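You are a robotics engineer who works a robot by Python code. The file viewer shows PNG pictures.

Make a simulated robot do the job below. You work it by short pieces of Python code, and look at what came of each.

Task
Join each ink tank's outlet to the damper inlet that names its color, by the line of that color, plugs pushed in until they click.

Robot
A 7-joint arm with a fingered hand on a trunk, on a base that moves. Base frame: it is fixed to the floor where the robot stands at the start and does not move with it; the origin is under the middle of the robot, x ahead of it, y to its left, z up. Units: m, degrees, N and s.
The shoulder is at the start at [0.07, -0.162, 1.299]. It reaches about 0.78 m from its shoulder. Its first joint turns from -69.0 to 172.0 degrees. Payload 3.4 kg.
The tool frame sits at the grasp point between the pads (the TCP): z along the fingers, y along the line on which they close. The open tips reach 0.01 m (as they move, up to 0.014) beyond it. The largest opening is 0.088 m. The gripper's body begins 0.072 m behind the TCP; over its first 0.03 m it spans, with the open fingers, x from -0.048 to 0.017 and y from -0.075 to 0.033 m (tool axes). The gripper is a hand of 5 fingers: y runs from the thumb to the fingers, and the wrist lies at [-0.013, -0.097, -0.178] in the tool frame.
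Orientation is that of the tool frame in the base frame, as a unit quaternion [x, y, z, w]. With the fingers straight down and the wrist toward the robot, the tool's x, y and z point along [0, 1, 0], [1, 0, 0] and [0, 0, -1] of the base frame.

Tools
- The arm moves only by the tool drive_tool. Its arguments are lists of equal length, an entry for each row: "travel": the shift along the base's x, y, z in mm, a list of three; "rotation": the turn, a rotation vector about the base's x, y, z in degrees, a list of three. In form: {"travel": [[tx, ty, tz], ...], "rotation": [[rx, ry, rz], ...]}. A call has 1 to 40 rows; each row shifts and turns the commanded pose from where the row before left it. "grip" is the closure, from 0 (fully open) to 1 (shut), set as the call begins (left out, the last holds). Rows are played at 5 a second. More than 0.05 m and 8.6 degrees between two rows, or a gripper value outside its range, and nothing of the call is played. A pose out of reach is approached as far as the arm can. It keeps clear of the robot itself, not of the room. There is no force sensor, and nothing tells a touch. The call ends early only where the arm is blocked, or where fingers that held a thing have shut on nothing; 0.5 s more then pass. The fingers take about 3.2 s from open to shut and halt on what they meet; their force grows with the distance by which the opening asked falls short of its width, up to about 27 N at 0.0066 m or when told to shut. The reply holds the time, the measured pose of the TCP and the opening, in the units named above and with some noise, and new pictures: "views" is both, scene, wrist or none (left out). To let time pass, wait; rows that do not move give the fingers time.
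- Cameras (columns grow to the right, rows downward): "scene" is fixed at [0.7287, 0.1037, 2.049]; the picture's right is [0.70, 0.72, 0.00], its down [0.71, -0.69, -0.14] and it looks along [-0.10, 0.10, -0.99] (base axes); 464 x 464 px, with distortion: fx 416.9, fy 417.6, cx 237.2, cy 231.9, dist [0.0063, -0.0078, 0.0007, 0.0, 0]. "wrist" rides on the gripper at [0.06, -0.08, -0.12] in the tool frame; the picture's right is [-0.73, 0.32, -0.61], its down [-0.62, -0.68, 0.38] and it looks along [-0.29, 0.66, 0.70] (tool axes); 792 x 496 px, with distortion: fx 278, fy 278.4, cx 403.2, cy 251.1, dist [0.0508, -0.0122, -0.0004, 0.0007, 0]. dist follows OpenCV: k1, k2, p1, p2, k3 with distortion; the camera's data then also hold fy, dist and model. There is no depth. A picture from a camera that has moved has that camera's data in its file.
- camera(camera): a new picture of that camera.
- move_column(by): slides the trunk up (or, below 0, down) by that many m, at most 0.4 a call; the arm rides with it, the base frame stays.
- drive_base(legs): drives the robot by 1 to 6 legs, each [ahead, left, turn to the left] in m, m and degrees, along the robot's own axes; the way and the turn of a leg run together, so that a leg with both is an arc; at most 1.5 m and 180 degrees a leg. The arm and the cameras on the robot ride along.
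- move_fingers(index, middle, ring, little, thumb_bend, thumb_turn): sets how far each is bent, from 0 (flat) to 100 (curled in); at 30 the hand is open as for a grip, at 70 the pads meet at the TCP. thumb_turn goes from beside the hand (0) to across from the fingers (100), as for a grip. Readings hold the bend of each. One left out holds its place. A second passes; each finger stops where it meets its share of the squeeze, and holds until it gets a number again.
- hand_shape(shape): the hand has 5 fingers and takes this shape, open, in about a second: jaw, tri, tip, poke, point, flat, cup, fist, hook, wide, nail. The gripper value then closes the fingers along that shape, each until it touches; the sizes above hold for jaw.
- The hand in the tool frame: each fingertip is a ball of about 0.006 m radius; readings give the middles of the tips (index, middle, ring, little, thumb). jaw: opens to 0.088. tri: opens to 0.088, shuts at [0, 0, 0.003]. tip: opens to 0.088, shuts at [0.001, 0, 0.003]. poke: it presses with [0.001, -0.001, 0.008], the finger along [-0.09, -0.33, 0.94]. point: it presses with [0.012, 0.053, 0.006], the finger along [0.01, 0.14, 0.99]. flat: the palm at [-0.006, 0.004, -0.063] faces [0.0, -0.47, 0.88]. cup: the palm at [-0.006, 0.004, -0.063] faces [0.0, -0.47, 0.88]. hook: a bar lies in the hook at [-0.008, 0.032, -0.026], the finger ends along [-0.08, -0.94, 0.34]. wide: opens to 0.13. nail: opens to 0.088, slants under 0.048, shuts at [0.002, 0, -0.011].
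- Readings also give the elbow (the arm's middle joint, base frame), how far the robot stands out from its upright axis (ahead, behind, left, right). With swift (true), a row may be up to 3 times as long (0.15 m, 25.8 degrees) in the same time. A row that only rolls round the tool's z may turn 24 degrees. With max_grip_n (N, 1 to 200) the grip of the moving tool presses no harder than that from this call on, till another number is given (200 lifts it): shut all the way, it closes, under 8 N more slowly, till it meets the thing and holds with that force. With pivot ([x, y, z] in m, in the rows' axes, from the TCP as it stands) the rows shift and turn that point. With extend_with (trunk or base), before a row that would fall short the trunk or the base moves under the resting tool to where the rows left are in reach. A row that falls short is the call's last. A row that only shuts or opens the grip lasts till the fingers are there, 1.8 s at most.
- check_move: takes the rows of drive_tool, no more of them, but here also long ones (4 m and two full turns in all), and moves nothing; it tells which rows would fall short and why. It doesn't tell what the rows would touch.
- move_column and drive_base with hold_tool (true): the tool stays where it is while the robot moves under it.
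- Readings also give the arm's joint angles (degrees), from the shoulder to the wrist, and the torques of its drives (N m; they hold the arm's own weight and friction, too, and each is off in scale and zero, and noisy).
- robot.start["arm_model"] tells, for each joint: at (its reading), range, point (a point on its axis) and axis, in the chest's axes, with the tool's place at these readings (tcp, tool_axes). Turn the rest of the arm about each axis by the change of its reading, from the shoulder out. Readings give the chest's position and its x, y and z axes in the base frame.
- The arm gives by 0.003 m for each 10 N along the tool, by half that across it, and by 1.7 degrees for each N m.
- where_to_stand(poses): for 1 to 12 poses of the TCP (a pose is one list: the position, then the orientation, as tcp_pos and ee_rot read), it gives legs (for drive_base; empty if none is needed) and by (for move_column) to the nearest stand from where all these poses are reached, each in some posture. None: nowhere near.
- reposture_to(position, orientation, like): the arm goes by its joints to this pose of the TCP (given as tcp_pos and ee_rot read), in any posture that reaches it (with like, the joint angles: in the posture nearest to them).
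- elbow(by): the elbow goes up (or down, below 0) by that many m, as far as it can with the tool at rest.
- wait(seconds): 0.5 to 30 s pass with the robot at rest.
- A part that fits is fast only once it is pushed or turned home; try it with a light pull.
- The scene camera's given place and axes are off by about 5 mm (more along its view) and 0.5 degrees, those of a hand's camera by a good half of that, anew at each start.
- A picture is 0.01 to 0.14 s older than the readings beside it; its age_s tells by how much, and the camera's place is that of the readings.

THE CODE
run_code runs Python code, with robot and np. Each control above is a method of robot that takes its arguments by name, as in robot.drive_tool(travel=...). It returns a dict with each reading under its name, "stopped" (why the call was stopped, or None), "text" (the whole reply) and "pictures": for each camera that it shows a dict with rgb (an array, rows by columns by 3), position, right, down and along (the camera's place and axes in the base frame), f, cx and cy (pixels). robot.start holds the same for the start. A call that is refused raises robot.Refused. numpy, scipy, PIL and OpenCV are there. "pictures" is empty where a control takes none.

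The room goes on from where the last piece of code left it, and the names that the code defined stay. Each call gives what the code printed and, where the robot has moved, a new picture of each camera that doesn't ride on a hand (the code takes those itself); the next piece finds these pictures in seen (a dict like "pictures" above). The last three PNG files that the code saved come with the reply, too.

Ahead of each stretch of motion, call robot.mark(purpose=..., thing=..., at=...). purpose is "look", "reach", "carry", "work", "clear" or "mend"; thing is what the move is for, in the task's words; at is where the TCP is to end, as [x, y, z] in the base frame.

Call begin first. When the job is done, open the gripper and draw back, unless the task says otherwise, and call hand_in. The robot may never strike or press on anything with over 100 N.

Request:
begin()

```text
The code runs in /workdir/runs/start0.
time_s: 0.0
tcp_pos: [0.2143, 0.1687, 1.2778]
ee_rot: [0.707, 0.707, 0.0, 0.0]
finger_gap: 0.0875
shape: jaw
bend: [30.0, 30.0, 30.0, 30.0, 30.0, 97.0]
fingertips: [[0.0059, 0.0485, 0.0014], [-0.0092, 0.0496, 0.0026], [-0.0228, 0.0493, 0.0], [-0.0358, 0.0474, -0.0164], [-0.0002, -0.0499, 0.0016]]
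joint angles: [151.9, -12.4, -83.4, 114.7, -67.4, 80.8, -53.4]
joint torques: [4.93, 6.54, 2.95, -3.29, -0.43, 0.36, -0.08]
elbow: [0.205, -0.0673, 1.5627]
trunk travel left (down, up): [-0.785, 0.155]
robot x, y, heading: [-0.0015, 0.005, 0.1]
stands out: [0.279, 0.261, 0.261, 0.261]
chest position: [0.0007, 0.0003, 1.3002]
chest axes: [[1.0, 0.0, 0.0], [0.0, 1.0, 0.0002], [0.0, -0.0002, 1.0]]
at 0 s; pictures: scene
```

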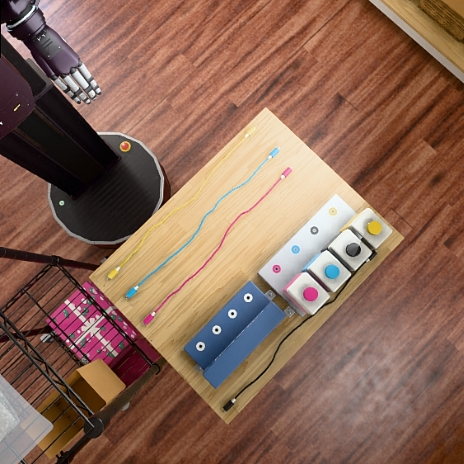

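```python
import numpy as np, cv2
from PIL import Image
s=robot.start
for k,v in s.items():
    if k not in('pictures',): print(k, ':', v)
for k,v in s['pictures'].items():
    print(k,{a:(b if a!='rgb' else b.shape) for a,b in v.items()})
im=s['pictures']['scene']['rgb']
Image.fromarray(im).resize((1392,1392),Image.LANCZOS).save('a.png')
r=robot.camera(camera='wrist')
print(r['text'])
Image.fromarray(r['pictures']['wrist']['rgb']).save('w.png')
```

```text
stopped : None
text : time_s: 0.0
tcp_pos: [0.2143, 0.1687, 1.2778]
ee_rot: [0.707, 0.707, 0.0, 0.0]
finger_gap: 0.0875
shape: jaw
bend: [30.0, 30.0, 30.0, 30.0, 30.0, 97.0]
fingertips: [[0.0059, 0.0485, 0.0014], [-0.0092, 0.0496, 0.0026], [-0.0228, 0.0493, 0.0], [-0.0358, 0.0474, -0.0164], [-0.0002, -0.0499, 0.0016]]
joint angles: [151.9, -12.4, -83.4, 114.7, -67.4, 80.8, -53.4]
joint torques: [4.93, 6.54, 2.95, -3.29, -0.43, 0.36, -0.08]
elbow: [0.205, -0.0673, 1.5627]
trunk travel left (down, up): [-0.785, 0.155]
robot x, y, heading: [-0.0015, 0.005, 0.1]
stands out: [0.279, 0.261, 0.261, 0.261]
chest position: [0.0007, 0.0003, 1.3002]
chest axes: [[1.0, 0.0, 0.0], [0.0, 1.0, 0.0002], [0.0, -0.0002, 1.0]]
time_s : 0.0
tcp_pos : [0.2143, 0.1687, 1.2778]
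ee_rot : [0.707, 0.707, 0.0, 0.0]
finger_gap : 0.0875
shape : jaw
bend : [30.0, 30.0, 30.0, 30.0, 30.0, 97.0]
fingertips : [[0.0059, 0.0485, 0.0014], [-0.0092, 0.0496, 0.0026], [-0.0228, 0.0493, 0.0], [-0.0358, 0.0474, -0.0164], [-0.0002, -0.0499, 0.0016]]
joint angles : [151.9, -12.4, -83.4, 114.7, -67.4, 80.8, -53.4]
joint torques : [4.93, 6.54, 2.95, -3.29, -0.43, 0.36, -0.08]
elbow : [0.205, -0.0673, 1.5627]
trunk travel left (down, up) : [-0.785, 0.155]
robot x, y, heading : [-0.0015, 0.005, 0.1]
stands out : [0.279, 0.261, 0.261, 0.261]
chest position : [0.0007, 0.0003, 1.3002]
chest axes : [[1.0, 0.0, 0.0], [0.0, 1.0, 0.0002], [0.0, -0.0002, 1.0]]
arm_model : {'at': [151.93, -12.37, -83.43, 114.65, -67.37, 80.78, -53.4], 'range': [[-66.0, 170.0], [-23.0, 147.0], [-147.0, 147.0], [2.0, 144.0], [-164.0, 164.0], [-81.0, 81.0], [-172.0, 172.0]], 'point': [[0.07, -0.0948, 0.0], [0.07, -0.1614, 0.0], [0.1126, -0.1415, 0.0799], [0.2062, -0.0674, 0.2625], [0.1845, 0.0159, 0.243], [0.118, 0.1565, 0.1575], [0.1511, 0.1566, 0.1136]], 'axis': [[0.0, -1.0, 0.0002], [0.8824, -0.0001, -0.4705], [0.4596, 0.2145, 0.8619], [-0.8651, -0.1117, 0.4891], [-0.3745, 0.7924, -0.4814], [-0.6409, -0.5965, -0.4831], [0.6014, 0.0009, -0.799]], 'slides': [False, False, False, False, False, False, False], 'tcp': [0.2148, 0.1693, -0.0203], 'tool_axes': [[-0.0008, 1.0, 0.0005], [1.0, 0.0008, -0.0006], [-0.0006, 0.0005, -1.0]]}
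scene {'position': array([0.7287, 0.1037, 2.049 ]), 'right': array([0.6952, 0.7188, 0.    ]), 'down': array([ 0.7118, -0.6885, -0.1391]), 'along': array([-0.1   ,  0.0967, -0.9903]), 'f': 416.9, 'cx': 237.2, 'cy': 231.9, 'fy': 417.6, 'dist': array([ 0.0063, -0.0078,  0.0007,  0.    ,  0.    ]), 'model': 'radial', 'age_s': 0.122, 'rgb': (464, 464, 3)}
wrist {'position': array([0.1348, 0.2292, 1.3985]), 'right': array([ 0.3225, -0.7256,  0.6078]), 'down': array([-0.6811, -0.6238, -0.3834]), 'along': array([ 0.6574, -0.2903, -0.6954]), 'f': 278.0, 'cx': 403.2, 'cy': 251.1, 'fy': 278.4, 'dist': array([ 0.0508, -0.0122, -0.0004,  0.0007,  0.    ]), 'model': 'radial', 'age_s': 0.105, 'rgb': (496, 792, 3)}
taken
at 0 s; pictures: a.png, w.png
```

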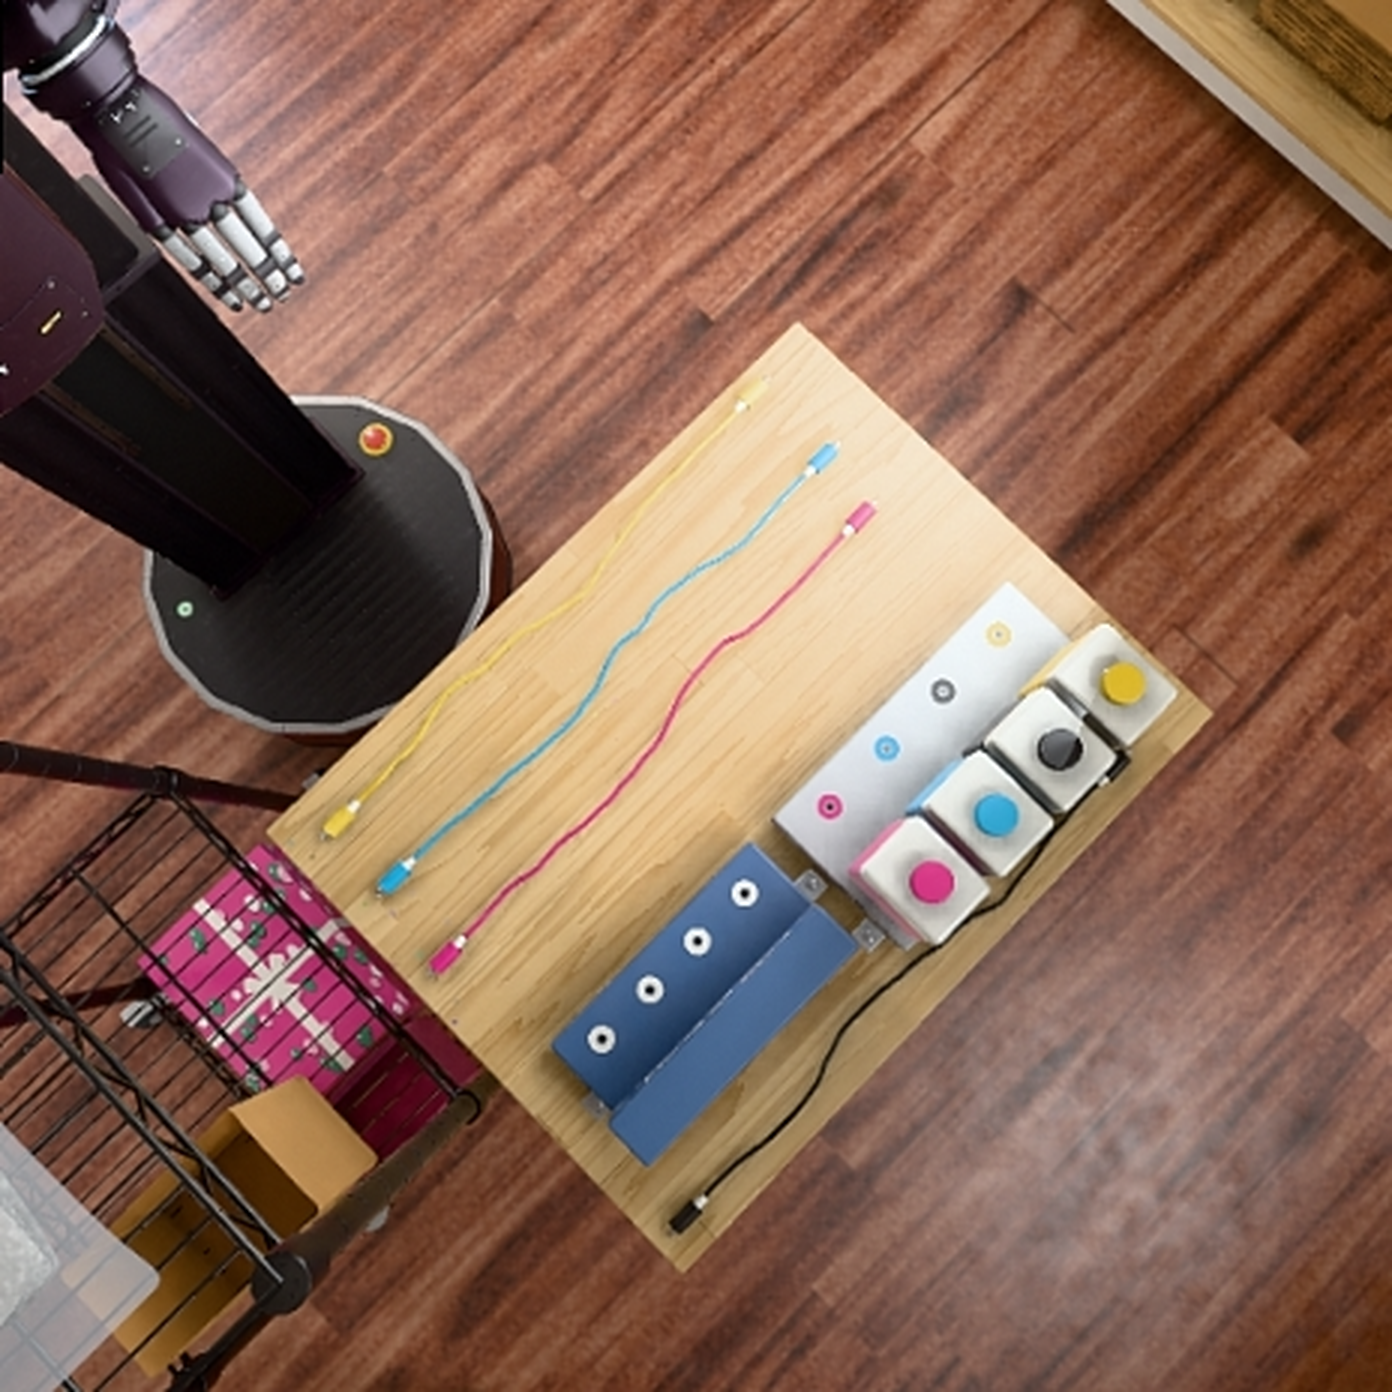

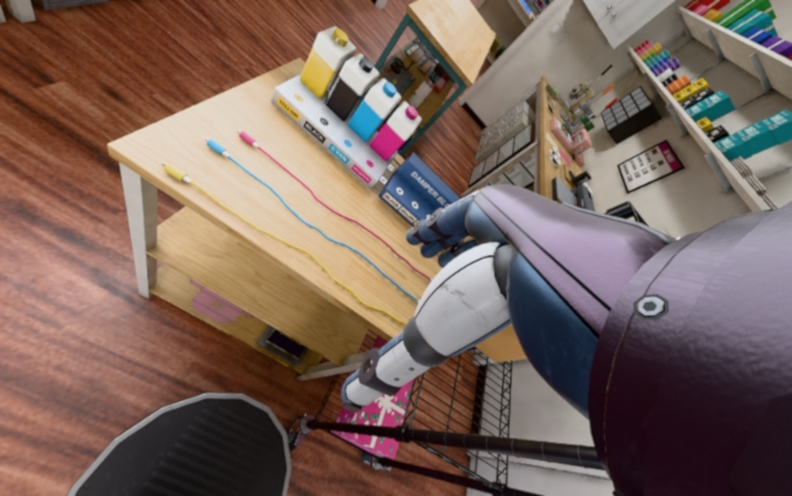

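```python
from scipy.spatial.transform import Rotation as Rot
def K_(c): return np.array([[c['f'],0,c['cx']],[0,c['fy'],c['cy']],[0,0,1]])
def Rc(c):
    M=np.array([c['right'],c['down'],c['along']],float)
    u,_,vt=np.linalg.svd(M); return u@vt
def ray(c,uv):
    n=cv2.undistortPoints(np.array([[uv]],float),K_(c),np.array(c['dist'],float))[0,0]
    d=Rc(c).T@np.array([n[0],n[1],1]); return np.array(c['position'],float),d/np.linalg.norm(d)
def onz(c,uv,z):
    o,d=ray(c,uv); return o+d*(z-o[2])/d[2]
def proj(c,P):
    P=np.atleast_2d(np.array(P,float)); q=(P-np.array(c['position']))@Rc(c).T
    uv,_=cv2.projectPoints(q,np.zeros(3),np.zeros(3),K_(c),np.array(c['dist'],float))
    return uv[:,0].squeeze()
def tri(obs):
    A=np.zeros((3,3));b=np.zeros(3)
    for c,uv in obs:
        o,d=ray(c,uv); M=np.eye(3)-np.outer(d,d); A+=M;b+=M@o
    P=np.linalg.solve(A,b)
    return P,[np.round(proj(c,P)-np.array(uv),1) for c,uv in obs]
def snap(cam,n=4):
    cs=[robot.camera(camera=cam)['pictures'][cam] for i in range(n)]
    c=dict(cs[-1]); c['rgb']=np.mean([x['rgb'].astype(float) for x in cs],0).round().astype(np.uint8)
    for k in ('position','right','down','along'): c[k]=np.mean([x[k] for x in cs],0)
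    return c
from PIL import ImageDraw
def crop(c,box,sc,name,pts=None,grid=10):
    x0,y0,x1,y1=[int(v) for v in box]
    im=Image.fromarray(c['rgb']).crop((x0,y0,x1,y1)).resize(((x1-x0)*sc,(y1-y0)*sc),Image.BICUBIC)
    d=ImageDraw.Draw(im)
    if grid:
        for x in range((x0//grid+1)*grid,x1,grid):
            X=(x-x0+.5)*sc; d.line([X,0,X,6],fill=(0,255,0)); d.text((X+2,6),str(x),fill=(0,255,0))
        for y in range((y0//grid+1)*grid,y1,grid):
            Y=(y-y0+.5)*sc; d.line([0,Y,6,Y],fill=(0,255,0)); d.text((8,Y-5),str(y),fill=(0,255,0))
    if pts is not None:
        for p in np.atleast_2d(pts):
            X=(p[0]-x0+.5)*sc;Y=(p[1]-y0+.5)*sc
            d.line([X-5,Y,X+5,Y],fill=(0,255,0));d.line([X,Y-5,X,Y+5],fill=(0,255,0))
    im.save(name); return im
np.set_printoptions(precision=4,suppress=True)
S0=snap('scene',8); W0=snap('wrist',8)
crop(S0,(170,180,410,430),5,'a.png')
crop(W0,(150,10,470,260),5,'b.png')
crop(S0,(85,100,310,340),5,'c.png')
```

```text
at 0 s; pictures: a.png, b.png, c.png
```

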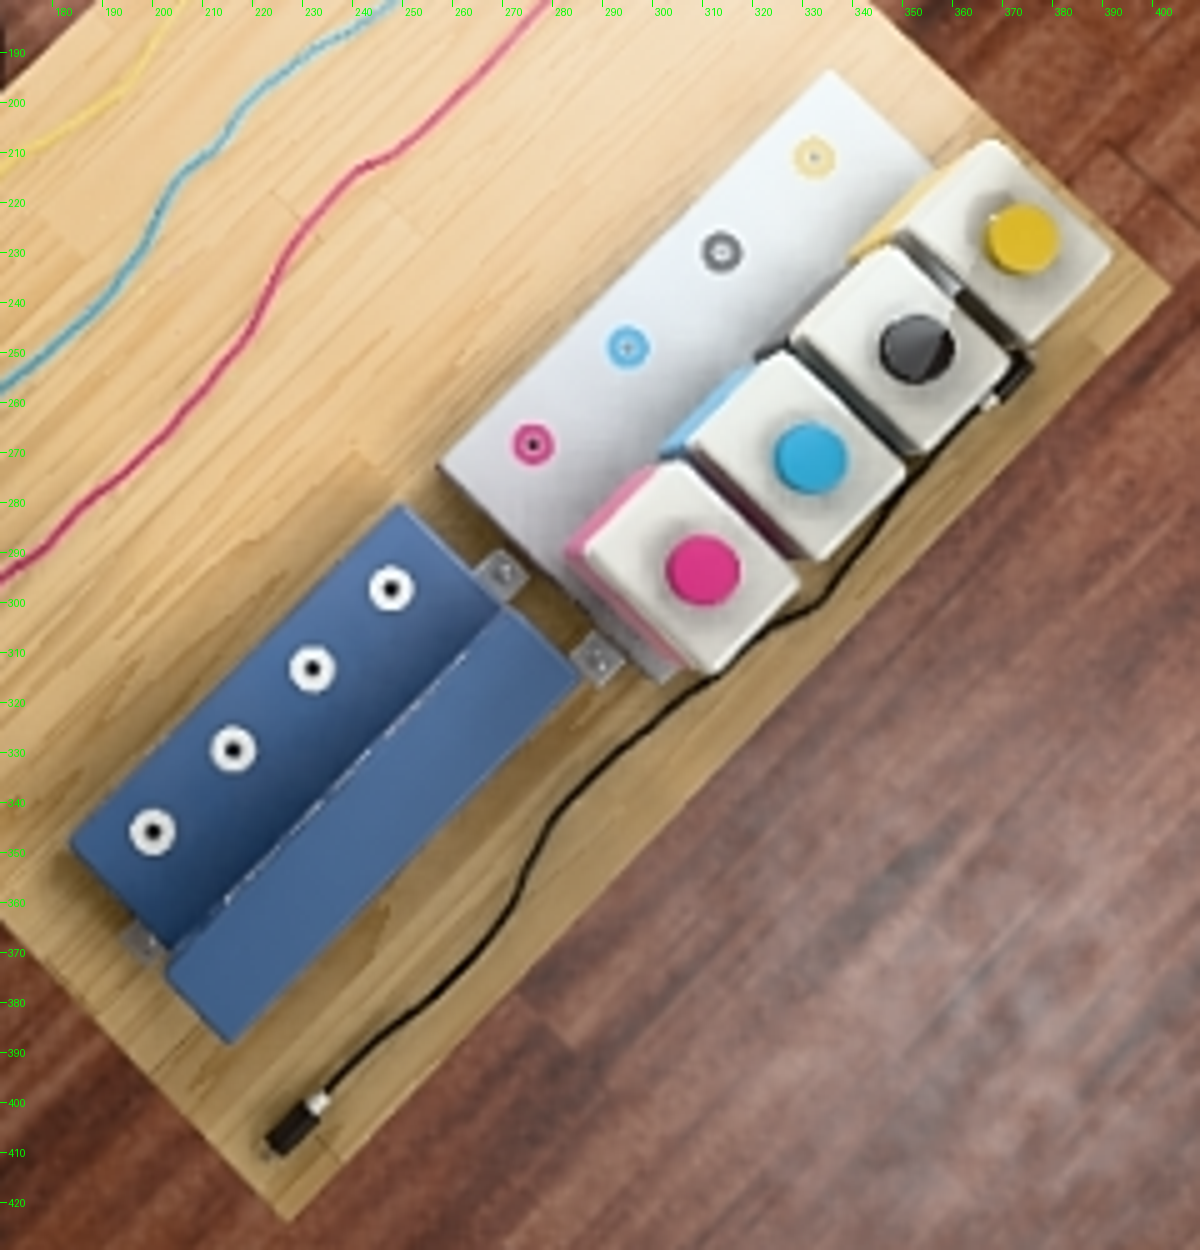

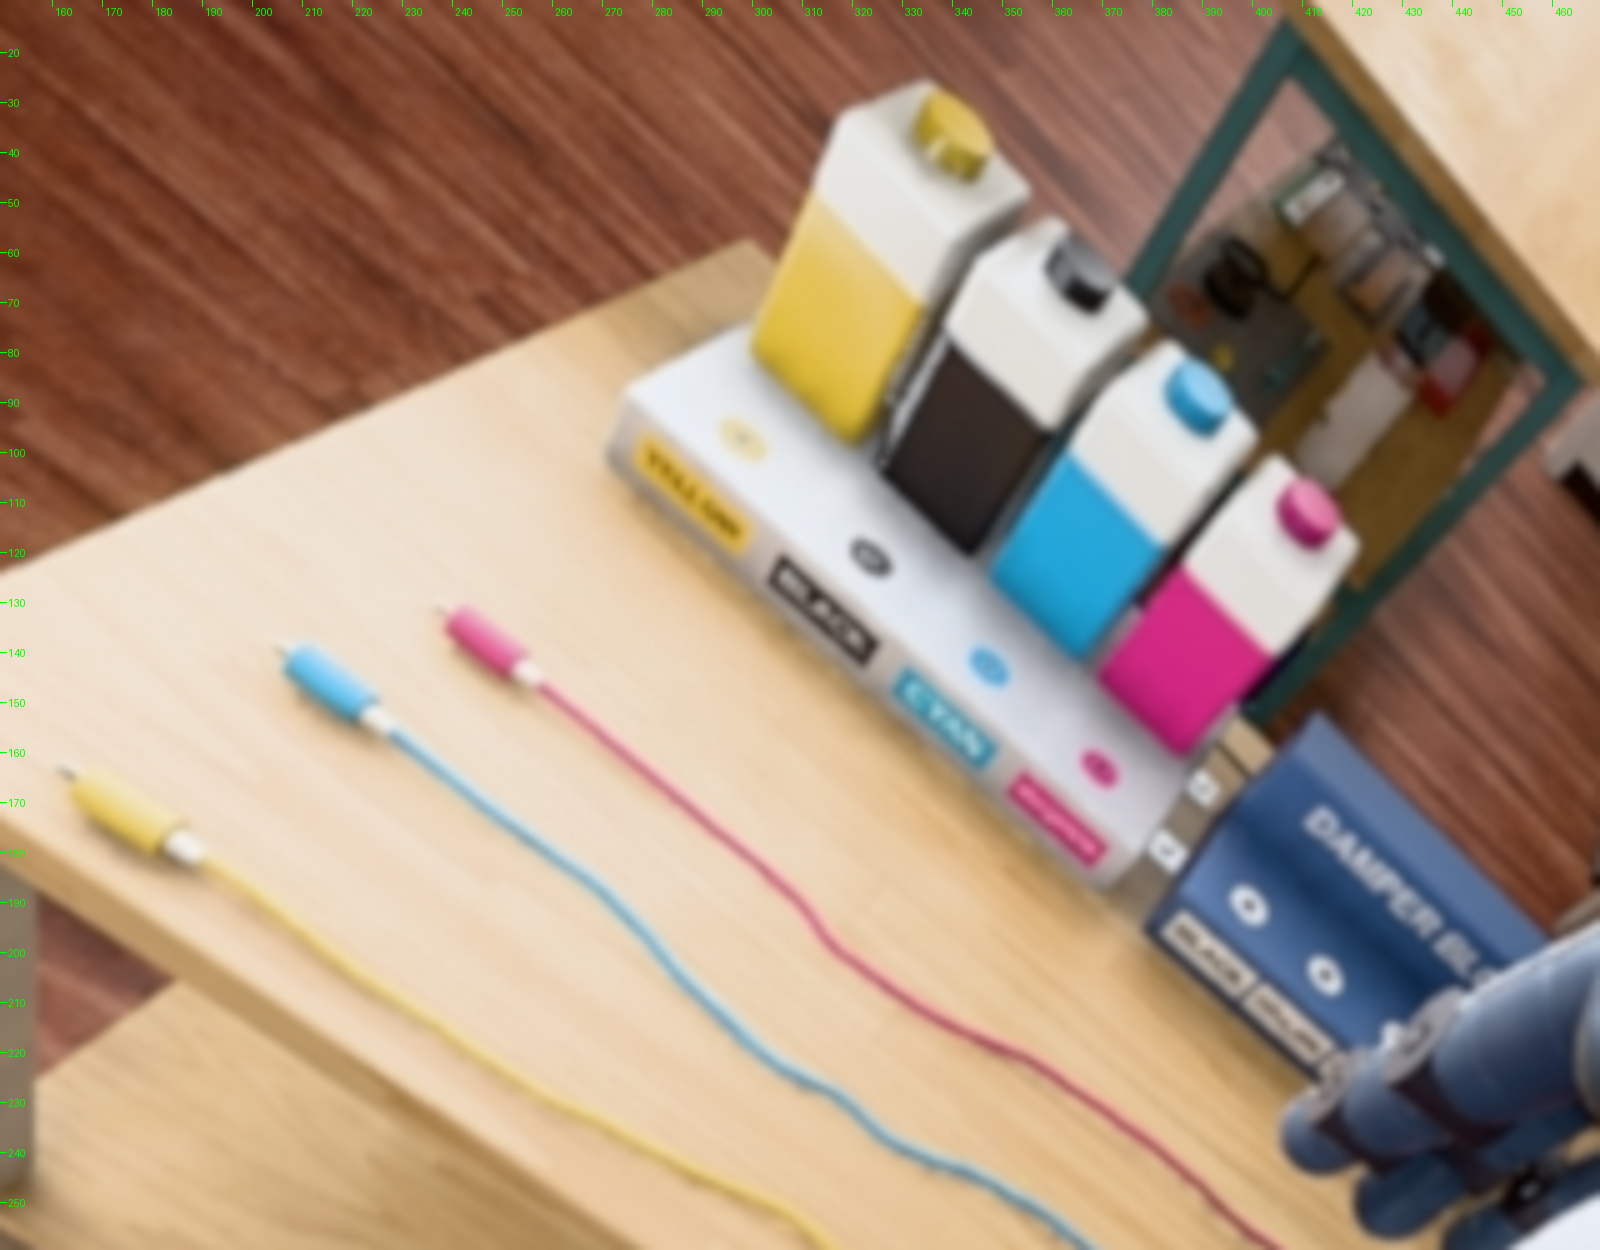

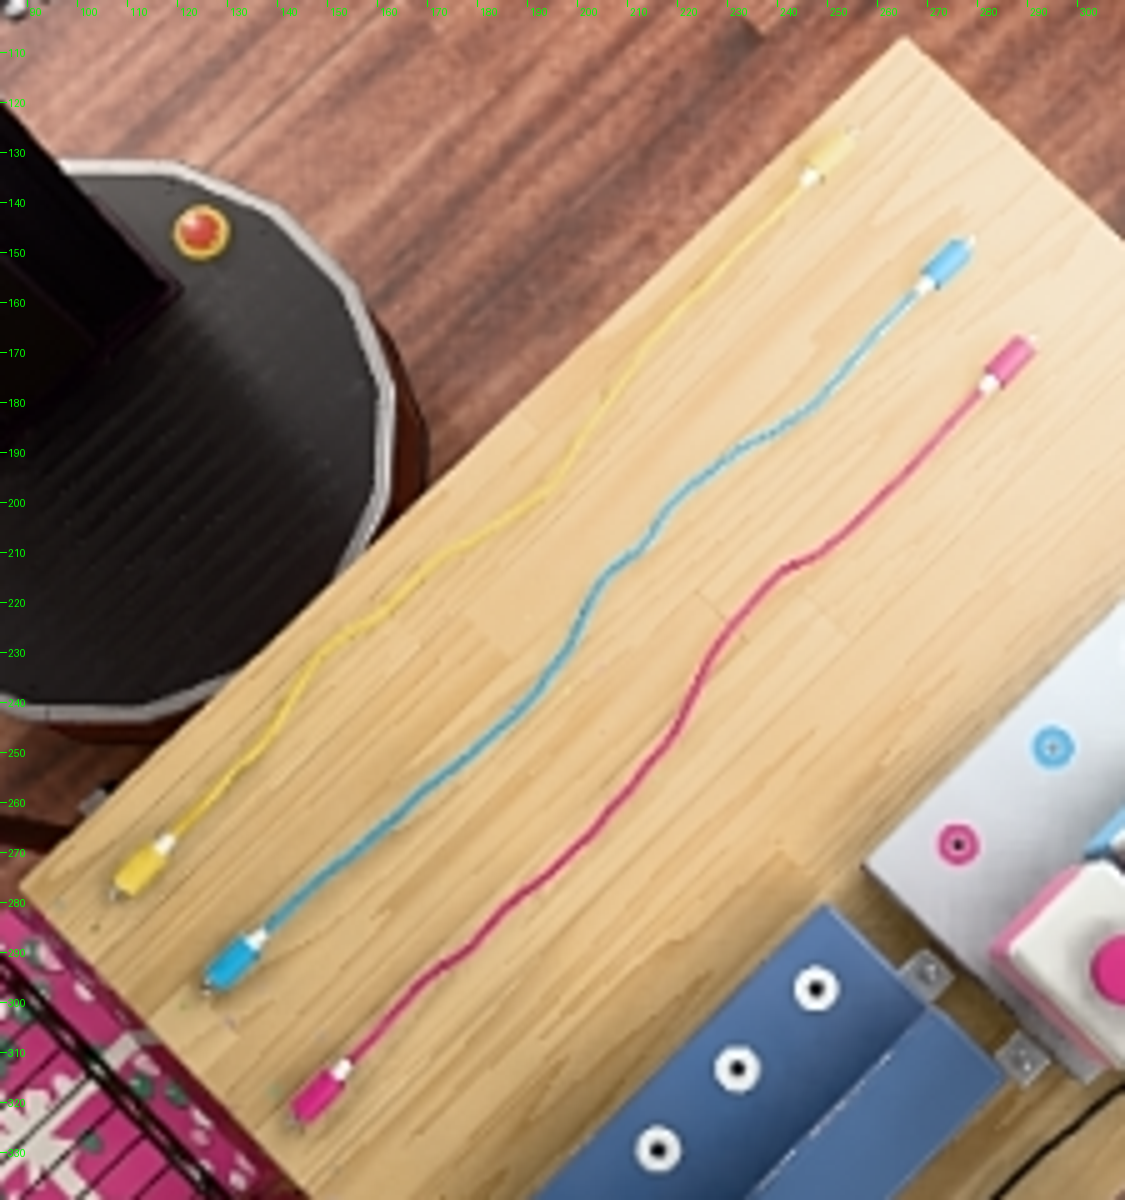

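```python
def cs(x,y,box,sc): return (x/sc+box[0]-.5,y/sc+box[1]-.5)
A=lambda x,y: cs(x,y,(170,180),5); B=lambda x,y: cs(x,y,(150,10),5); C=lambda x,y: cs(x,y,(85,100),5)
pairs={'oY':(A(814,157),B(743,439)),'oK':(A(721,252),B(871,557)),'oC':(A(628,347),B(989,667)),'oM':(A(533,444),B(1100,768)),
'd1':(A(391,588),B(1248,904)),'d2':(A(312,668),B(1325,975)),
'pY':(C(831,153),B(120,812)),'pC':(C(947,263),B(329,682)),'pM':(C(1010,360),B(485,642)),
'bY':(C(811,177),B(184,848)),'bC':(C(925,285),B(376,719)),'bM':(C(989,383),B(528,673)),
'corner':(C(905,37),(107,144.5)),'corner2':(A(1172,290),B(748,238)),
'capY':(A(1024,239),B(957,122)),'capM':(A(704,571),B(1314,503)),'capC':(A(812,458),B(1203,388)),
'rack':(A(830,68),B(625,392)),'damp':(A(400,503),B(1180,893)),'damptop':(A(582,677),B(1316,710))}
for k,(a,b) in pairs.items(): print(k,*tri([(S0,a),(W0,b)]))
```

```text
oY [0.755  0.4458 0.9105] [array([ 0. , -0.1]), array([0.1, 0.1])]
oK [0.7564 0.3712 0.9111] [array([ 0.2, -0.2]), array([0.2, 0.3])]
oC [0.7579 0.2972 0.911 ] [array([ 0.2, -0.2]), array([0.2, 0.3])]
oM [0.7593 0.2228 0.912 ] [array([ 0.4, -0.3]), array([0.3, 0.4])]
d1 [0.7613 0.1143 0.9125] [array([ 0.7, -0.5]), array([0.6, 0.7])]
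d2 [0.7622 0.0544 0.9128] [array([ 0.8, -0.5]), array([0.5, 0.6])]
pY [0.4204 0.4565 0.8736] [array([-0.2,  0.3]), array([-0.6, -0.4])]
pC [0.5158 0.4587 0.8752] [array([-0.,  0.]), array([-0.1, -0.1])]
pM [0.5826 0.4439 0.8743] [array([-0.1,  0.1]), array([-0.2, -0.2])]
bY [0.423  0.4372 0.8745] [array([-0.3,  0.4]), array([-0.7, -0.6])]
bC [0.5162 0.44   0.8747] [array([-0.1,  0.1]), array([-0.2, -0.1])]
bM [0.5839 0.4252 0.8751] [array([-0.1,  0.1]), array([-0.2, -0.2])]
corner [0.3971 0.541  0.8636] [array([-0.3,  0.6]), array([-1.5, -1. ])]
corner2 [0.9526 0.5533 0.8619] [array([ 0.3, -0.3]), array([0.3, 0.4])]
capY [0.8504 0.4494 1.0499] [array([ 0.4, -0.5]), array([0.4, 0.7])]
capM [0.8542 0.2254 1.0527] [array([ 0.8, -0.7]), array([0.6, 0.9])]
capC [0.8527 0.3    1.051 ] [array([ 0.6, -0.6]), array([0.5, 0.8])]
rack [0.7261 0.4892 0.9059] [array([-0.1,  0.2]), array([-0.2, -0.3])]
damp [0.732  0.1491 0.909 ] [array([ 0.6, -0.4]), array([0.5, 0.6])]
damptop [0.859  0.1526 0.9697] [array([ 0.8, -0.6]), array([0.5, 0.7])]
at 0 s; pictures: none, as the robot has not moved
```

```python
for k,(uv,z) in {'d3':(A(233,749),.912),'d4':(A(153,832),.912),'pY2':(C(139,870),.874),'bY2':(C(165,843),.874),'pC2':(C(229,965),.874),'bC2':(C(257,938),.874),'pM2':(C(317,1097),.874),'bM2':(C(342,1069),.874),
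 'pK2':(A(292,1128),.874),'bK2':(A(319,1102),.874),'pK':(A(1015,373),.874),'bK':(A(990,402),.874),'c3':(C(18,886),.866),'c4':(A(288,1222),.866),
 'rackc':(A(437,465),.91),'rackback':(A(664,683),.91),'dampc':(A(67,843),.91),'dtop1':(A(166,972),.97),'dtop2':(A(230,1045),.97),'dtop3':(A(508,605),.97),
 'tankYa':(A(993,137),1.04),'tankYb':(A(1115,256),1.04),'tankMa':(A(580,550),1.04),'tankMb':(A(710,678),1.04)}.items(): print(k,onz(S0,uv,z))
# rectified top view
def rect(c,z,x0,x1,y0,y1,res):
    xs=np.arange(x1,x0,-res); ys=np.arange(y1,y0,-res)
    X,Y=np.meshgrid(xs,ys,indexing='ij'); P=np.stack([X.ravel(),Y.ravel(),np.full(X.size,z)],1)
    uv=proj(c,P).reshape(len(xs),len(ys),2).astype(np.float32)
    im=Image.fromarray(cv2.remap(c['rgb'],uv[...,0],uv[...,1],cv2.INTER_CUBIC))
    d=ImageDraw.Draw(im); st=0.05 if (x1-x0)>0.2 else 0.01
    for x in np.arange(np.ceil(x0/st)*st,x1,st): d.line([0,(x1-x)/res,8,(x1-x)/res],fill=(0,255,0)); d.text((10,(x1-x)/res-5),'%.2f'%x,fill=(0,255,0))
    for y in np.arange(np.ceil(y0/st)*st,y1,st): d.line([(y1-y)/res,0,(y1-y)/res,8],fill=(0,255,0)); d.text(((y1-y)/res-10,10),'%.2f'%y,fill=(0,255,0))
    return im
rect(S0,.872,0.1,1.1,-.6,.7,.001).save('a.png')
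crop(W0,(280,130,600,496),4,'b.png')
```

```text
d3 [ 0.7629 -0.0076  0.912 ]
d4 [ 0.7644 -0.0677  0.912 ]
pY2 [ 0.451  -0.1151  0.874 ]
bY2 [ 0.4499 -0.0946  0.874 ]
pC2 [ 0.5253 -0.1141  0.874 ]
bC2 [ 0.525  -0.0929  0.874 ]
pM2 [ 0.6127 -0.1273  0.874 ]
bM2 [ 0.6111 -0.1072  0.874 ]
pK2 [ 0.9297 -0.1255  0.874 ]
bK2 [ 0.9302 -0.1058  0.874 ]
pK [0.921  0.4491 0.874 ]
bK [0.9224 0.4271 0.874 ]
c3 [ 0.4084 -0.1715  0.866 ]
c4 [ 0.9642 -0.1618  0.866 ]
rackc [0.731 0.176 0.91 ]
rackback [0.8986 0.1822 0.91  ]
dampc [ 0.7369 -0.1046  0.91  ]
dtop1 [ 0.8163 -0.1007  0.97  ]
dtop2 [ 0.8637 -0.1017  0.97  ]
dtop3 [0.8069 0.1485 0.97  ]
tankYa [0.8063 0.4772 1.04  ]
tankYb [0.8884 0.4771 1.04  ]
tankMa [0.8073 0.1887 1.04  ]
tankMb [0.8928 0.1906 1.04  ]
at 0 s; pictures: a.png, b.png
```

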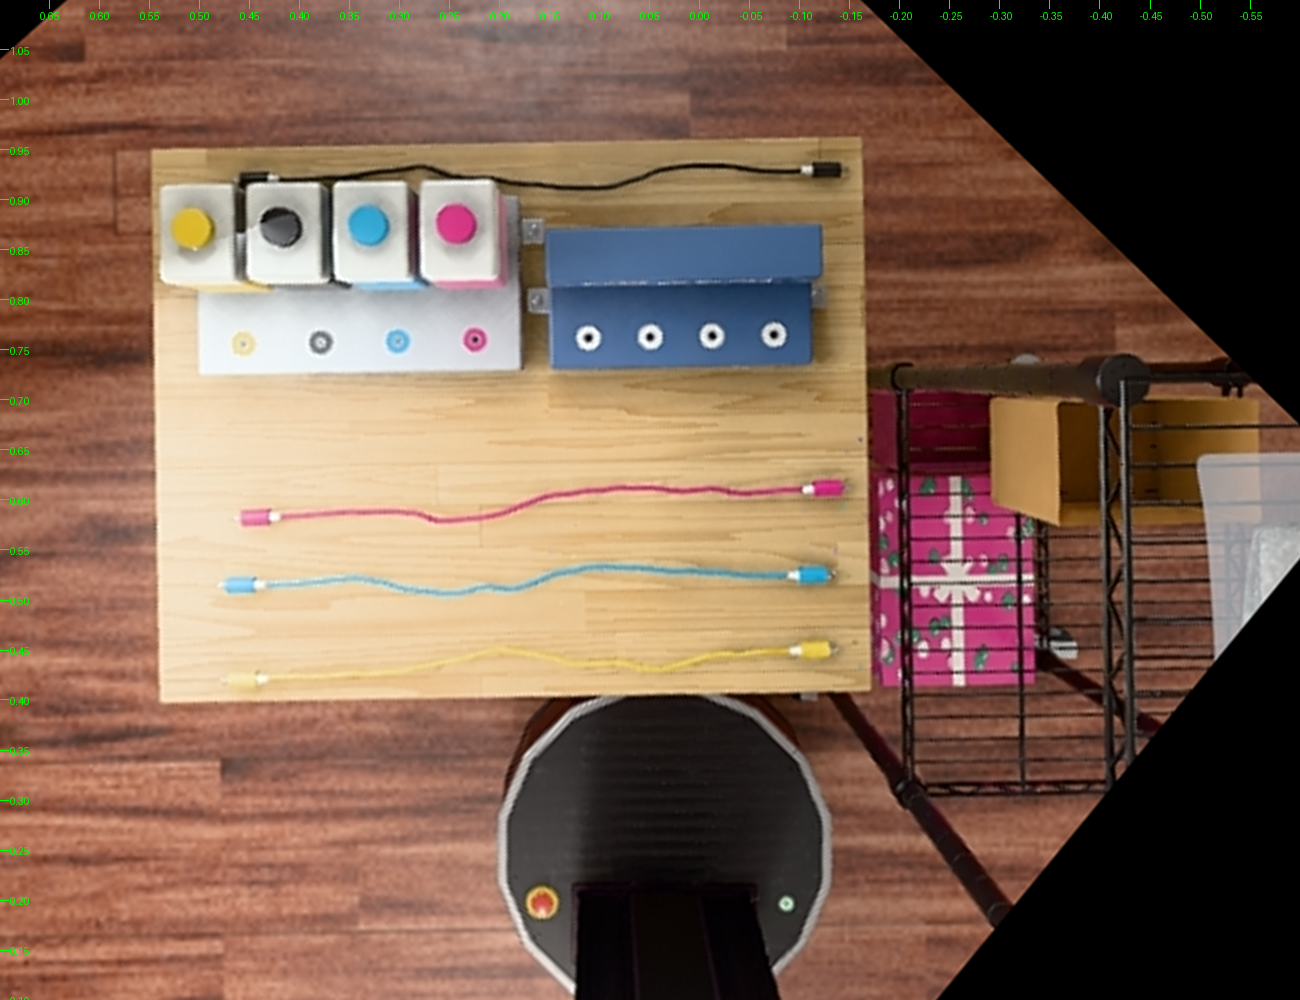

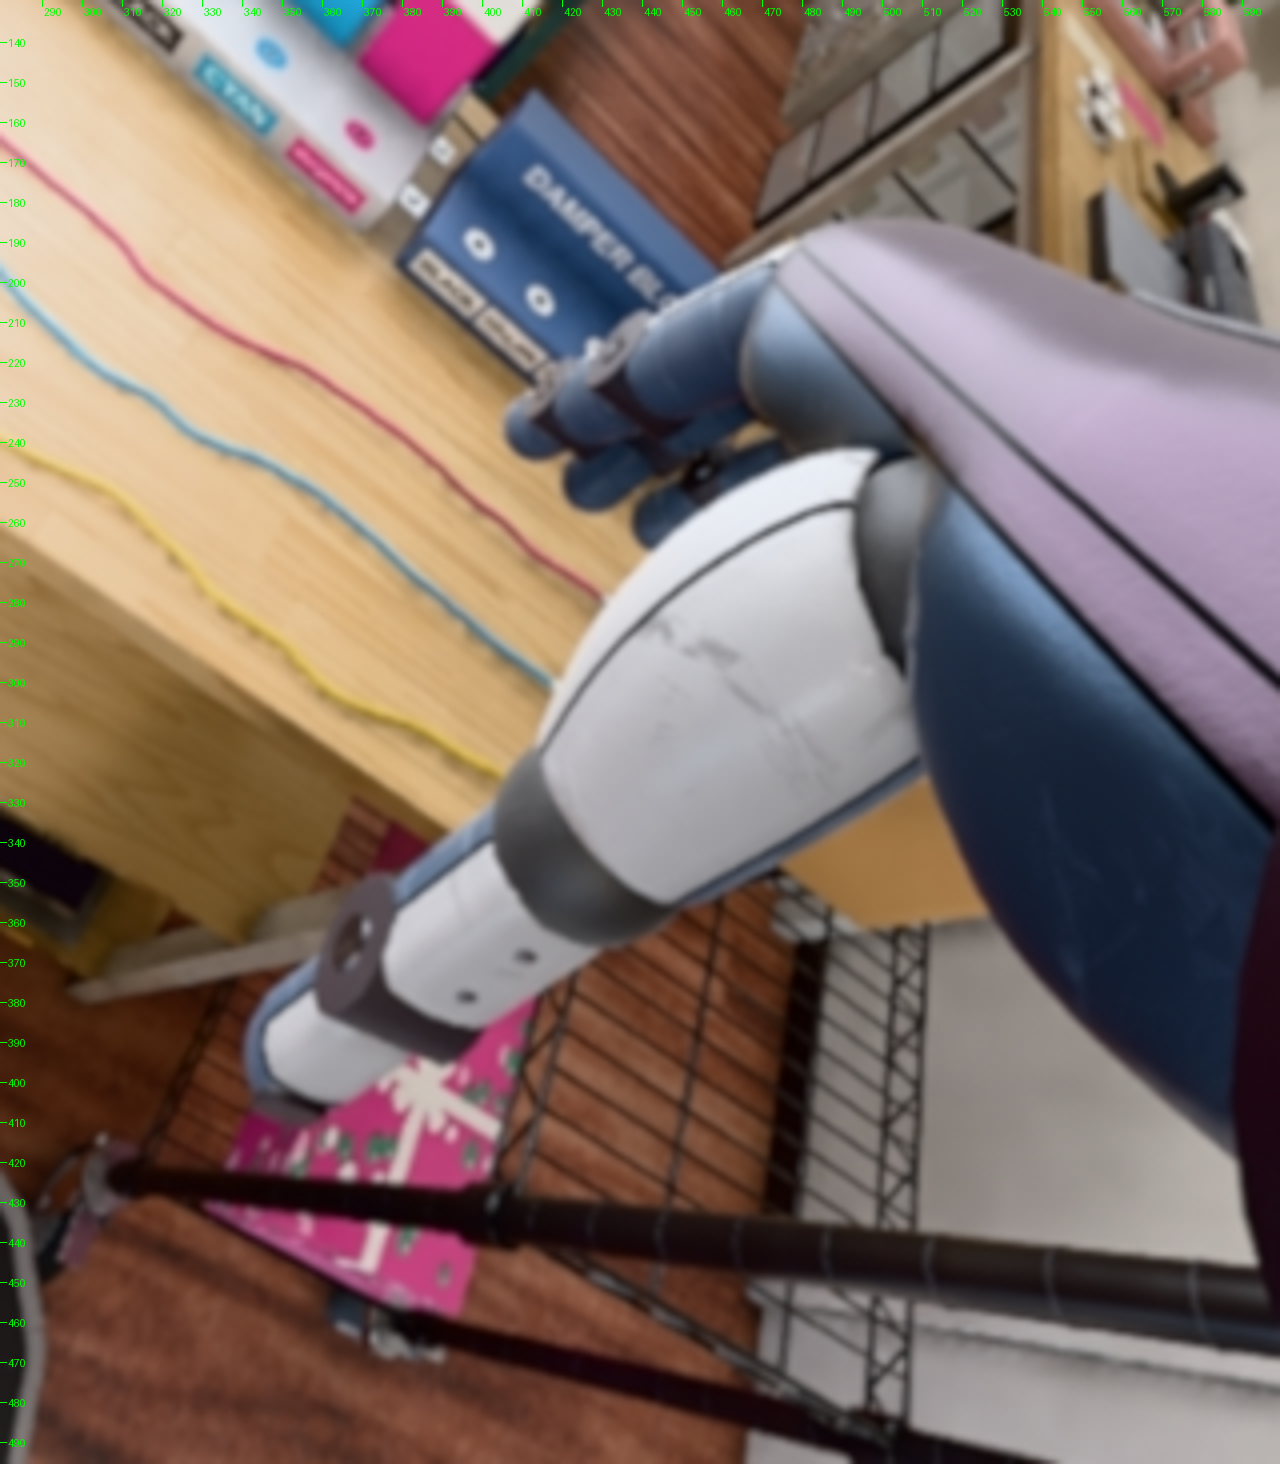

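```python
print('post collar',tri([(S0,(55.5,259)),(W0,(403,433))]))
print('post foot',tri([(S0,(101,266.5)),(W0,(308,424))]))
for z in (0.75,0.8,1.25,1.3,1.35): print(z,onz(S0,(156,368),z),onz(S0,(93,427),z))
AM=robot.start['arm_model']
q0=np.array(AM['at']);PT=np.array(AM['point']);AX=np.array(AM['axis']);AX/=np.linalg.norm(AX,axis=1)[:,None];RG=np.array(AM['range'])
T0=np.array(AM['tool_axes']).T;u,_,vt=np.linalg.svd(T0);T0=u@vt;P0=np.array(AM['tcp'])
def rod(a,t):
    K=np.array([[0,-a[2],a[1]],[a[2],0,-a[0]],[-a[1],a[0],0]]);return np.eye(3)+np.sin(t)*K+(1-np.cos(t))*K@K
def fk(q):
    R=np.eye(3);t=np.zeros(3);pts=[];axs=[]
    for i in range(7):
        pts.append(R@PT[i]+t);axs.append(R@AX[i])
        Ri=rod(AX[i],np.radians(q[i]-q0[i])); t=t+R@(PT[i]-Ri@PT[i]); R=R@Ri
    return R@P0+t,R@T0,np.array(pts),np.array(axs)
def Rz(d): return rod([0,0,1],np.radians(d))
def ik(p,R,stand,q,it=60,mid=0.0):
    # stand: x,y,heading,chest z
    B=Rz(stand[2]);o=np.array([stand[0],stand[1],stand[3]])
    p=B.T@(np.array(p)-o);R=B.T@R;q=np.array(q,float)
    for k in range(it):
        pp,RR,pts,axs=fk(q)
        e=np.r_[p-pp,0.25*Rot.from_matrix(R@RR.T).as_rotvec()]
        J=np.r_[np.cross(axs,pp-pts).T,0.25*axs.T]
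        Ji=J.T@np.linalg.inv(J@J.T+1e-4*np.eye(6))
        dq=np.degrees(Ji@e)
        if mid and k<it-8:
            u=(q-RG.mean(1))/(RG[:,1]-RG[:,0])*2
            dq+=(np.eye(7)-Ji@J)@(-mid*u**5*20)
        elif np.linalg.norm(e)<2e-4: break
        m=np.abs(dq).max()
        if m>20:dq*=20/m
        q=np.clip(q+dq,RG[:,0],RG[:,1])
    pp,RR,pts,axs=fk(q)
    e=np.r_[p-pp,0.25*Rot.from_matrix(R@RR.T).as_rotvec()]
    return q,np.linalg.norm(e),pts@B.T+o
def ori(yaw,pitch):
    # yaw: heading of tool y; pitch>0 tilts tool z toward the side of tool x
    R=np.array([[0,1,0],[1,0,0],[0,0,-1.]]).T
    return Rz(yaw)@R@rod([0,1,0],np.radians(pitch))
a=68
print(ori(0,90-a),ori(70,-a), ori(70,-a)@np.array([np.sin(np.radians(a)),0,np.cos(np.radians(a))]))
rng=np.random.default_rng(0)
def sols(p,R,stand,n=12):
    out=[]
    for i in range(n):
        q,e,pts=ik(p,R,stand,rng.uniform(RG[:,0],RG[:,1]) if i else q0,80,1.0)
        if e<1e-3 and not any(np.abs(q-o[0]).max()<20 for o in out): out.append((q,pts))
    return out
for stand in [(0.1,0.3,0,1.3),(0.11,0.2,40,1.3)]:
  print('STAND',stand)
  for nm,p,R in [('pM',(.583,.44,.877),ori(0,22)),('pY',(.42,.45,.877),ori(0,22)),('oY',(.755,.446,.93),ori(70,-a)),('oM',(.759,.223,.93),ori(70,-a)),('d4',(.764,-.068,.93),ori(70,-a)),('pM2r',(.613,-.12,.877),ori(180,22)),('pY2r',(.45,-.11,.877),ori(180,22))]:
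    for q,pts in sols(p,R,stand): print(nm,q.round(0),pts[3].round(2))
```

```text
post collar (array([ 0.2778, -0.2253,  0.7811]), [array([ 0.8, -0. ]), array([0.6, 1. ])])
post foot (array([ 0.2612, -0.2226,  0.2592]), [array([ 5.6, -1.6]), array([3.9, 5.7])])
0.75 [ 0.7242 -0.2314  0.75  ] [ 0.7185 -0.4778  0.75  ]
0.8 [ 0.7244 -0.2185  0.8   ] [ 0.7189 -0.4554  0.8   ]
1.25 [ 0.7259 -0.1024  1.25  ] [ 0.7225 -0.254   1.25  ]
1.3 [ 0.7261 -0.0895  1.3   ] [ 0.7228 -0.2316  1.3   ]
1.35 [ 0.7263 -0.0766  1.35  ] [ 0.7232 -0.2092  1.35  ]
[[ 0.      1.      0.    ]
 [ 0.9272  0.      0.3746]
 [ 0.3746  0.     -0.9272]] [[-0.352   0.342   0.8713]
 [ 0.1281  0.9397 -0.3171]
 [-0.9272  0.     -0.3746]] [-0.  0. -1.]
STAND (0.1, 0.3, 0, 1.3)
pM [  63.    7. -108.   82. -163.   53.  -63.] [0.44 0.13 1.15]
pY [ -6.  -3. -51. 108. -23. -67.  57.] [0.16 0.17 0.99]
oY [ 47. -16. -64.  30. -51. -25.  20.] [0.39 0.25 1.11]
oM [ 45.  25. -72.  69. -32. -23.  15.] [0.38 0.03 1.1 ]
oM [ 27.  11. -31.  69.   8. -17. -61.] [0.33 0.09 1.04]
d4 [ 50.  42. -76.  37.  18.  28. -22.] [ 0.36 -0.05  1.15]
d4 [ 36.  28.  -2.  37. -77.  39.  14.] [ 0.35 -0.    1.09]
d4 [  62.   41. -115.   37. -119.  -34.  142.] [ 0.39 -0.05  1.17]
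d4 [ 63.  11. 119.  37.  -7. -67. 163.] [0.43 0.05 1.15]
d4 [ 38.  35. -30.  37. -45.  31.   6.] [ 0.35 -0.03  1.11]
d4 [  36.   23.   13.   37.   88.  -44. -166.] [0.36 0.01 1.09]
pY2r [  61.  -13.  101.   74. -111.  -70.  136.] [0.44 0.18 1.15]
pY2r [ 69. -11. 113.  74.  57.  62. -40.] [0.45 0.17 1.18]
STAND (0.11, 0.2, 40, 1.3)
pM [  8.   6. -15.  98. -13. -68.  65.] [0.34 0.15 1.  ]
pY [-11.  -8. -27. 112. -37. -70.  70.] [0.21 0.14 1.  ]
oY [ 38.  22. -55.  66. -33. -52.  14.] [0.48 0.17 1.08]
oY [  45.   25.  -69.   66.  153.   56. -157.] [0.5  0.17 1.1 ]
oM [  7.  52. -34.  95. -34. -44.  20.] [ 0.45 -0.03  1.1 ]
oM [ 74. -11. 134.  95.  20. -71. 154.] [0.47 0.34 1.19]
oM [ -2.  20.   8.  95. -12. -27. -42.] [0.35 0.05 1.01]
oM [  36.   62.  -79.   95.  148.   56. -136.] [ 0.51 -0.01  1.17]
oM [ -0.  12.  17.  95.   0. -26. -65.] [0.33 0.08 1.  ]
oM [  14.  -11.   47.   95. -150.   35.   53.] [0.31 0.21 1.01]
d4 [ -13.   25.   55.   77.   86.  -38. -142.] [ 0.33 -0.03  1.03]
d4 [ 151.  141. -145.   77.  -56.   16.   24.] [ 0.33 -0.1   1.09]
d4 [-46.  73.  -5.  77. -89. -35. 102.] [ 0.42 -0.13  1.22]
d4 [-17.  28.  51.  77. -89.  33.  38.] [ 0.33 -0.04  1.04]
d4 [161.  96. 132.  77. 105.  49. -75.] [ 0.46 -0.11  1.24]
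pY2r [ 20.  91. -86. 100. -84.  64.  50.] [ 0.47 -0.11  1.28]
pY2r [ -8.  91. -59. 100. -84.  64.  50.] [ 0.48 -0.11  1.28]
pY2r [ 58.  12. 124. 100.  82.  62. -61.] [0.51 0.21 1.13]
pY2r [ -65.   81.    9.  100.   88.  -75. -130.] [ 0.44 -0.13  1.25]
pY2r [  -5.   91.  -62.  100.   96.  -64. -130.] [ 0.48 -0.11  1.28]
at 0 s; pictures: none, as the robot has not moved
```

```python
SH=PT[1].copy(); WT=T0.T@(PT[5]-P0); FL=T0.T@AX[6]
print(WT,FL)
tab=[]
for q4 in np.linspace(2,144,72):
    q=q0.copy();q[3]=q4;_,_,pts,axs=fk(q)
    d=pts[5]-SH;L=np.linalg.norm(d);n=d/L;e=pts[3]-SH;v=e-(e@n)*n;r=np.linalg.norm(v);v/=r
    tab.append((q4,L,e@n,r,axs[4]@n,axs[4]@v))
tab=np.array(tab);print(tab[::6])
tb=tab[np.argmax(tab[:,1]):][::-1]
def quick(p,R,stand,ymin=-0.09,zmin=1.05):
    B=Rz(stand[2]);S=np.array([stand[0],stand[1],stand[3]])+B@SH
    W=np.array(p)+R@WT;f=R@FL;d=W-S;L=np.linalg.norm(d)
    if L>tb[-1,1]-.008: return 180+L,0
    n=d/L;en,r,an,av=[np.interp(L,tb[:,1],tb[:,i]) for i in (2,3,4,5)]
    u=np.array([0,0,-1.]);u-=u@n*n;u/=np.linalg.norm(u);w=np.cross(u,n)
    ps=np.radians(np.arange(0,181,5));V=np.outer(np.cos(ps),u)+np.outer(np.sin(ps),w)
    E=S+en*n+r*V;F=an*n+av*V
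    b=np.degrees(np.arccos(np.clip(F@f,-1,1)));b[(E[:,1]<ymin)|(E[:,2]<zmin)]=170
    i=np.argmin(b);return b[i],np.degrees(ps[i])
PS={'pK':((.66,.44,.877),ori(0,22)),'pM':((.583,.44,.877),ori(0,22)),'pY':((.42,.45,.877),ori(0,22)),'oY':((.755,.446,.93),ori(70,-a)),'oM':((.759,.223,.93),ori(70,-a)),'d4':((.764,-.068,.93),ori(70,-a)),'pK2r':((.66,-.1,.877),ori(180,22)),'pM2r':((.613,-.12,.877),ori(180,22)),'pY2r':((.45,-.11,.877),ori(180,22))}
print(list(PS))
for y in (0.2,0.3):
  for h in (0,25,50,75):
    for z in (1.2,1.3,1.4):
        print(y,h,z,[int(quick(p,R,(.115,y,h,z))[0]) for p,R in PS.values()])
print(robot.where_to_stand(poses=[[.93,-.125,.877,.707,.707,0,0]])['text'])
```

```text
[-0.0126 -0.0969 -0.1777] [0.     0.6019 0.7986]
[[  2.       0.5709   0.3094   0.0236   0.9998   0.0187]
 [ 14.       0.5727   0.3102   0.0062   0.9913  -0.1318]
 [ 26.       0.5683   0.3082   0.0359   0.97    -0.2432]
 [ 38.       0.5577   0.3034   0.0652   0.9361  -0.3517]
 [ 50.       0.5411   0.2958   0.0937   0.8899  -0.4561]
 [ 62.       0.5185   0.2857   0.1212   0.8318  -0.5551]
 [ 74.       0.4904   0.2731   0.1474   0.762   -0.6476]
 [ 86.       0.4569   0.2584   0.1718   0.6808  -0.7325]
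 [ 98.       0.4186   0.242    0.1943   0.5885  -0.8085]
 [110.       0.3757   0.2243   0.2145   0.4849  -0.8746]
 [122.       0.3289   0.206    0.232    0.3694  -0.9293]
 [134.       0.2787   0.1884   0.2465   0.2401  -0.9707]]
['pK', 'pM', 'pY', 'oY', 'oM', 'd4', 'pK2r', 'pM2r', 'pY2r']
0.2 0 1.2 [9, 20, 36, 180, 46, 55, 180, 88, 50]
0.2 0 1.3 [9, 20, 38, 180, 24, 23, 180, 180, 47]
0.2 0 1.4 [180, 180, 35, 180, 180, 180, 180, 180, 51]
0.2 25 1.2 [22, 33, 45, 47, 55, 62, 83, 71, 42]
0.2 25 1.3 [24, 36, 48, 27, 37, 23, 180, 72, 39]
0.2 25 1.4 [16, 32, 45, 180, 1, 24, 180, 180, 42]
0.2 50 1.2 [36, 48, 57, 61, 51, 55, 75, 65, 41]
0.2 50 1.3 [39, 51, 59, 51, 32, 16, 180, 66, 40]
0.2 50 1.4 [35, 45, 56, 22, 3, 33, 180, 180, 42]
0.2 75 1.2 [45, 60, 73, 71, 39, 20, 80, 69, 45]
0.2 75 1.3 [49, 63, 75, 52, 20, 31, 180, 73, 44]
0.2 75 1.4 [41, 42, 57, 13, 0, 180, 180, 180, 46]
0.3 0 1.2 [17, 31, 52, 42, 38, 35, 180, 180, 53]
0.3 0 1.3 [18, 34, 55, 17, 19, 23, 180, 180, 51]
0.3 0 1.4 [180, 29, 50, 180, 7, 180, 180, 180, 56]
0.3 25 1.2 [33, 47, 65, 59, 41, 18, 180, 76, 47]
0.3 25 1.3 [36, 50, 67, 43, 23, 24, 180, 180, 45]
0.3 25 1.4 [32, 42, 54, 16, 0, 180, 180, 180, 48]
0.3 50 1.2 [46, 62, 79, 68, 33, 26, 180, 73, 47]
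0.3 50 1.3 [49, 65, 81, 49, 16, 38, 180, 180, 46]
0.3 50 1.4 [40, 42, 52, 9, 3, 180, 180, 180, 48]
0.3 75 1.2 [47, 64, 102, 60, 18, 48, 180, 180, 51]
0.3 75 1.3 [46, 56, 53, 40, 6, 180, 180, 180, 50]
0.3 75 1.4 [34, 38, 36, 4, 11, 180, 180, 180, 180]
legs: None
by: None
at 0 s; pictures: scene
```

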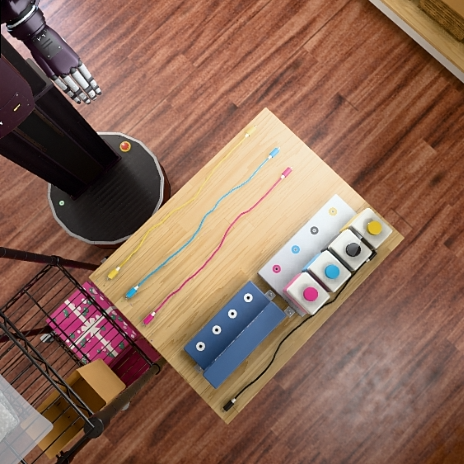

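```python
crop(W0,(90,130,400,470),4,'a.png')
crop(S0,(30,110,190,290),6,'b.png')
print('foot',onz(W0,(139,293),0),onz(W0,(148,298),0),onz(W0,(298,378),0),onz(W0,(296,443),0.0),onz(W0,(303,422),0.1))
for uv in [(150,252),(240,305),(325,356)]:
    o,d=ray(W0,uv);print([ (o+d*(x-o[0])/d[0]).round(3) for x in (.41,.43,.45)])
for z in (.2,.25,.3,.35): print(z,[np.linalg.norm(onz(S0,uv,z)[:2]).round(3) for uv in [(163,185),(105,243),(47,190),(110,132)]])
```

```text
foot [0.4135 0.5347 0.    ] [0.4136 0.5021 0.    ] [ 0.4302 -0.154   0.    ] [ 0.2267 -0.2874  0.    ] [ 0.287  -0.2365  0.1   ]
[array([0.41 , 0.489, 0.481]), array([0.43 , 0.508, 0.414]), array([0.45 , 0.527, 0.347])]
[array([0.41 , 0.237, 0.495]), array([0.43 , 0.238, 0.429]), array([0.45 , 0.239, 0.364])]
[array([ 0.41 , -0.053,  0.513]), array([ 0.43 , -0.073,  0.449]), array([ 0.45 , -0.094,  0.384])]
0.2 [np.float64(0.245), np.float64(0.242), np.float64(0.282), np.float64(0.275)]
0.25 [np.float64(0.253), np.float64(0.248), np.float64(0.259), np.float64(0.255)]
0.3 [np.float64(0.262), np.float64(0.254), np.float64(0.237), np.float64(0.237)]
0.35 [np.float64(0.271), np.float64(0.262), np.float64(0.215), np.float64(0.219)]
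at 0 s; pictures: a.png, b.png
```

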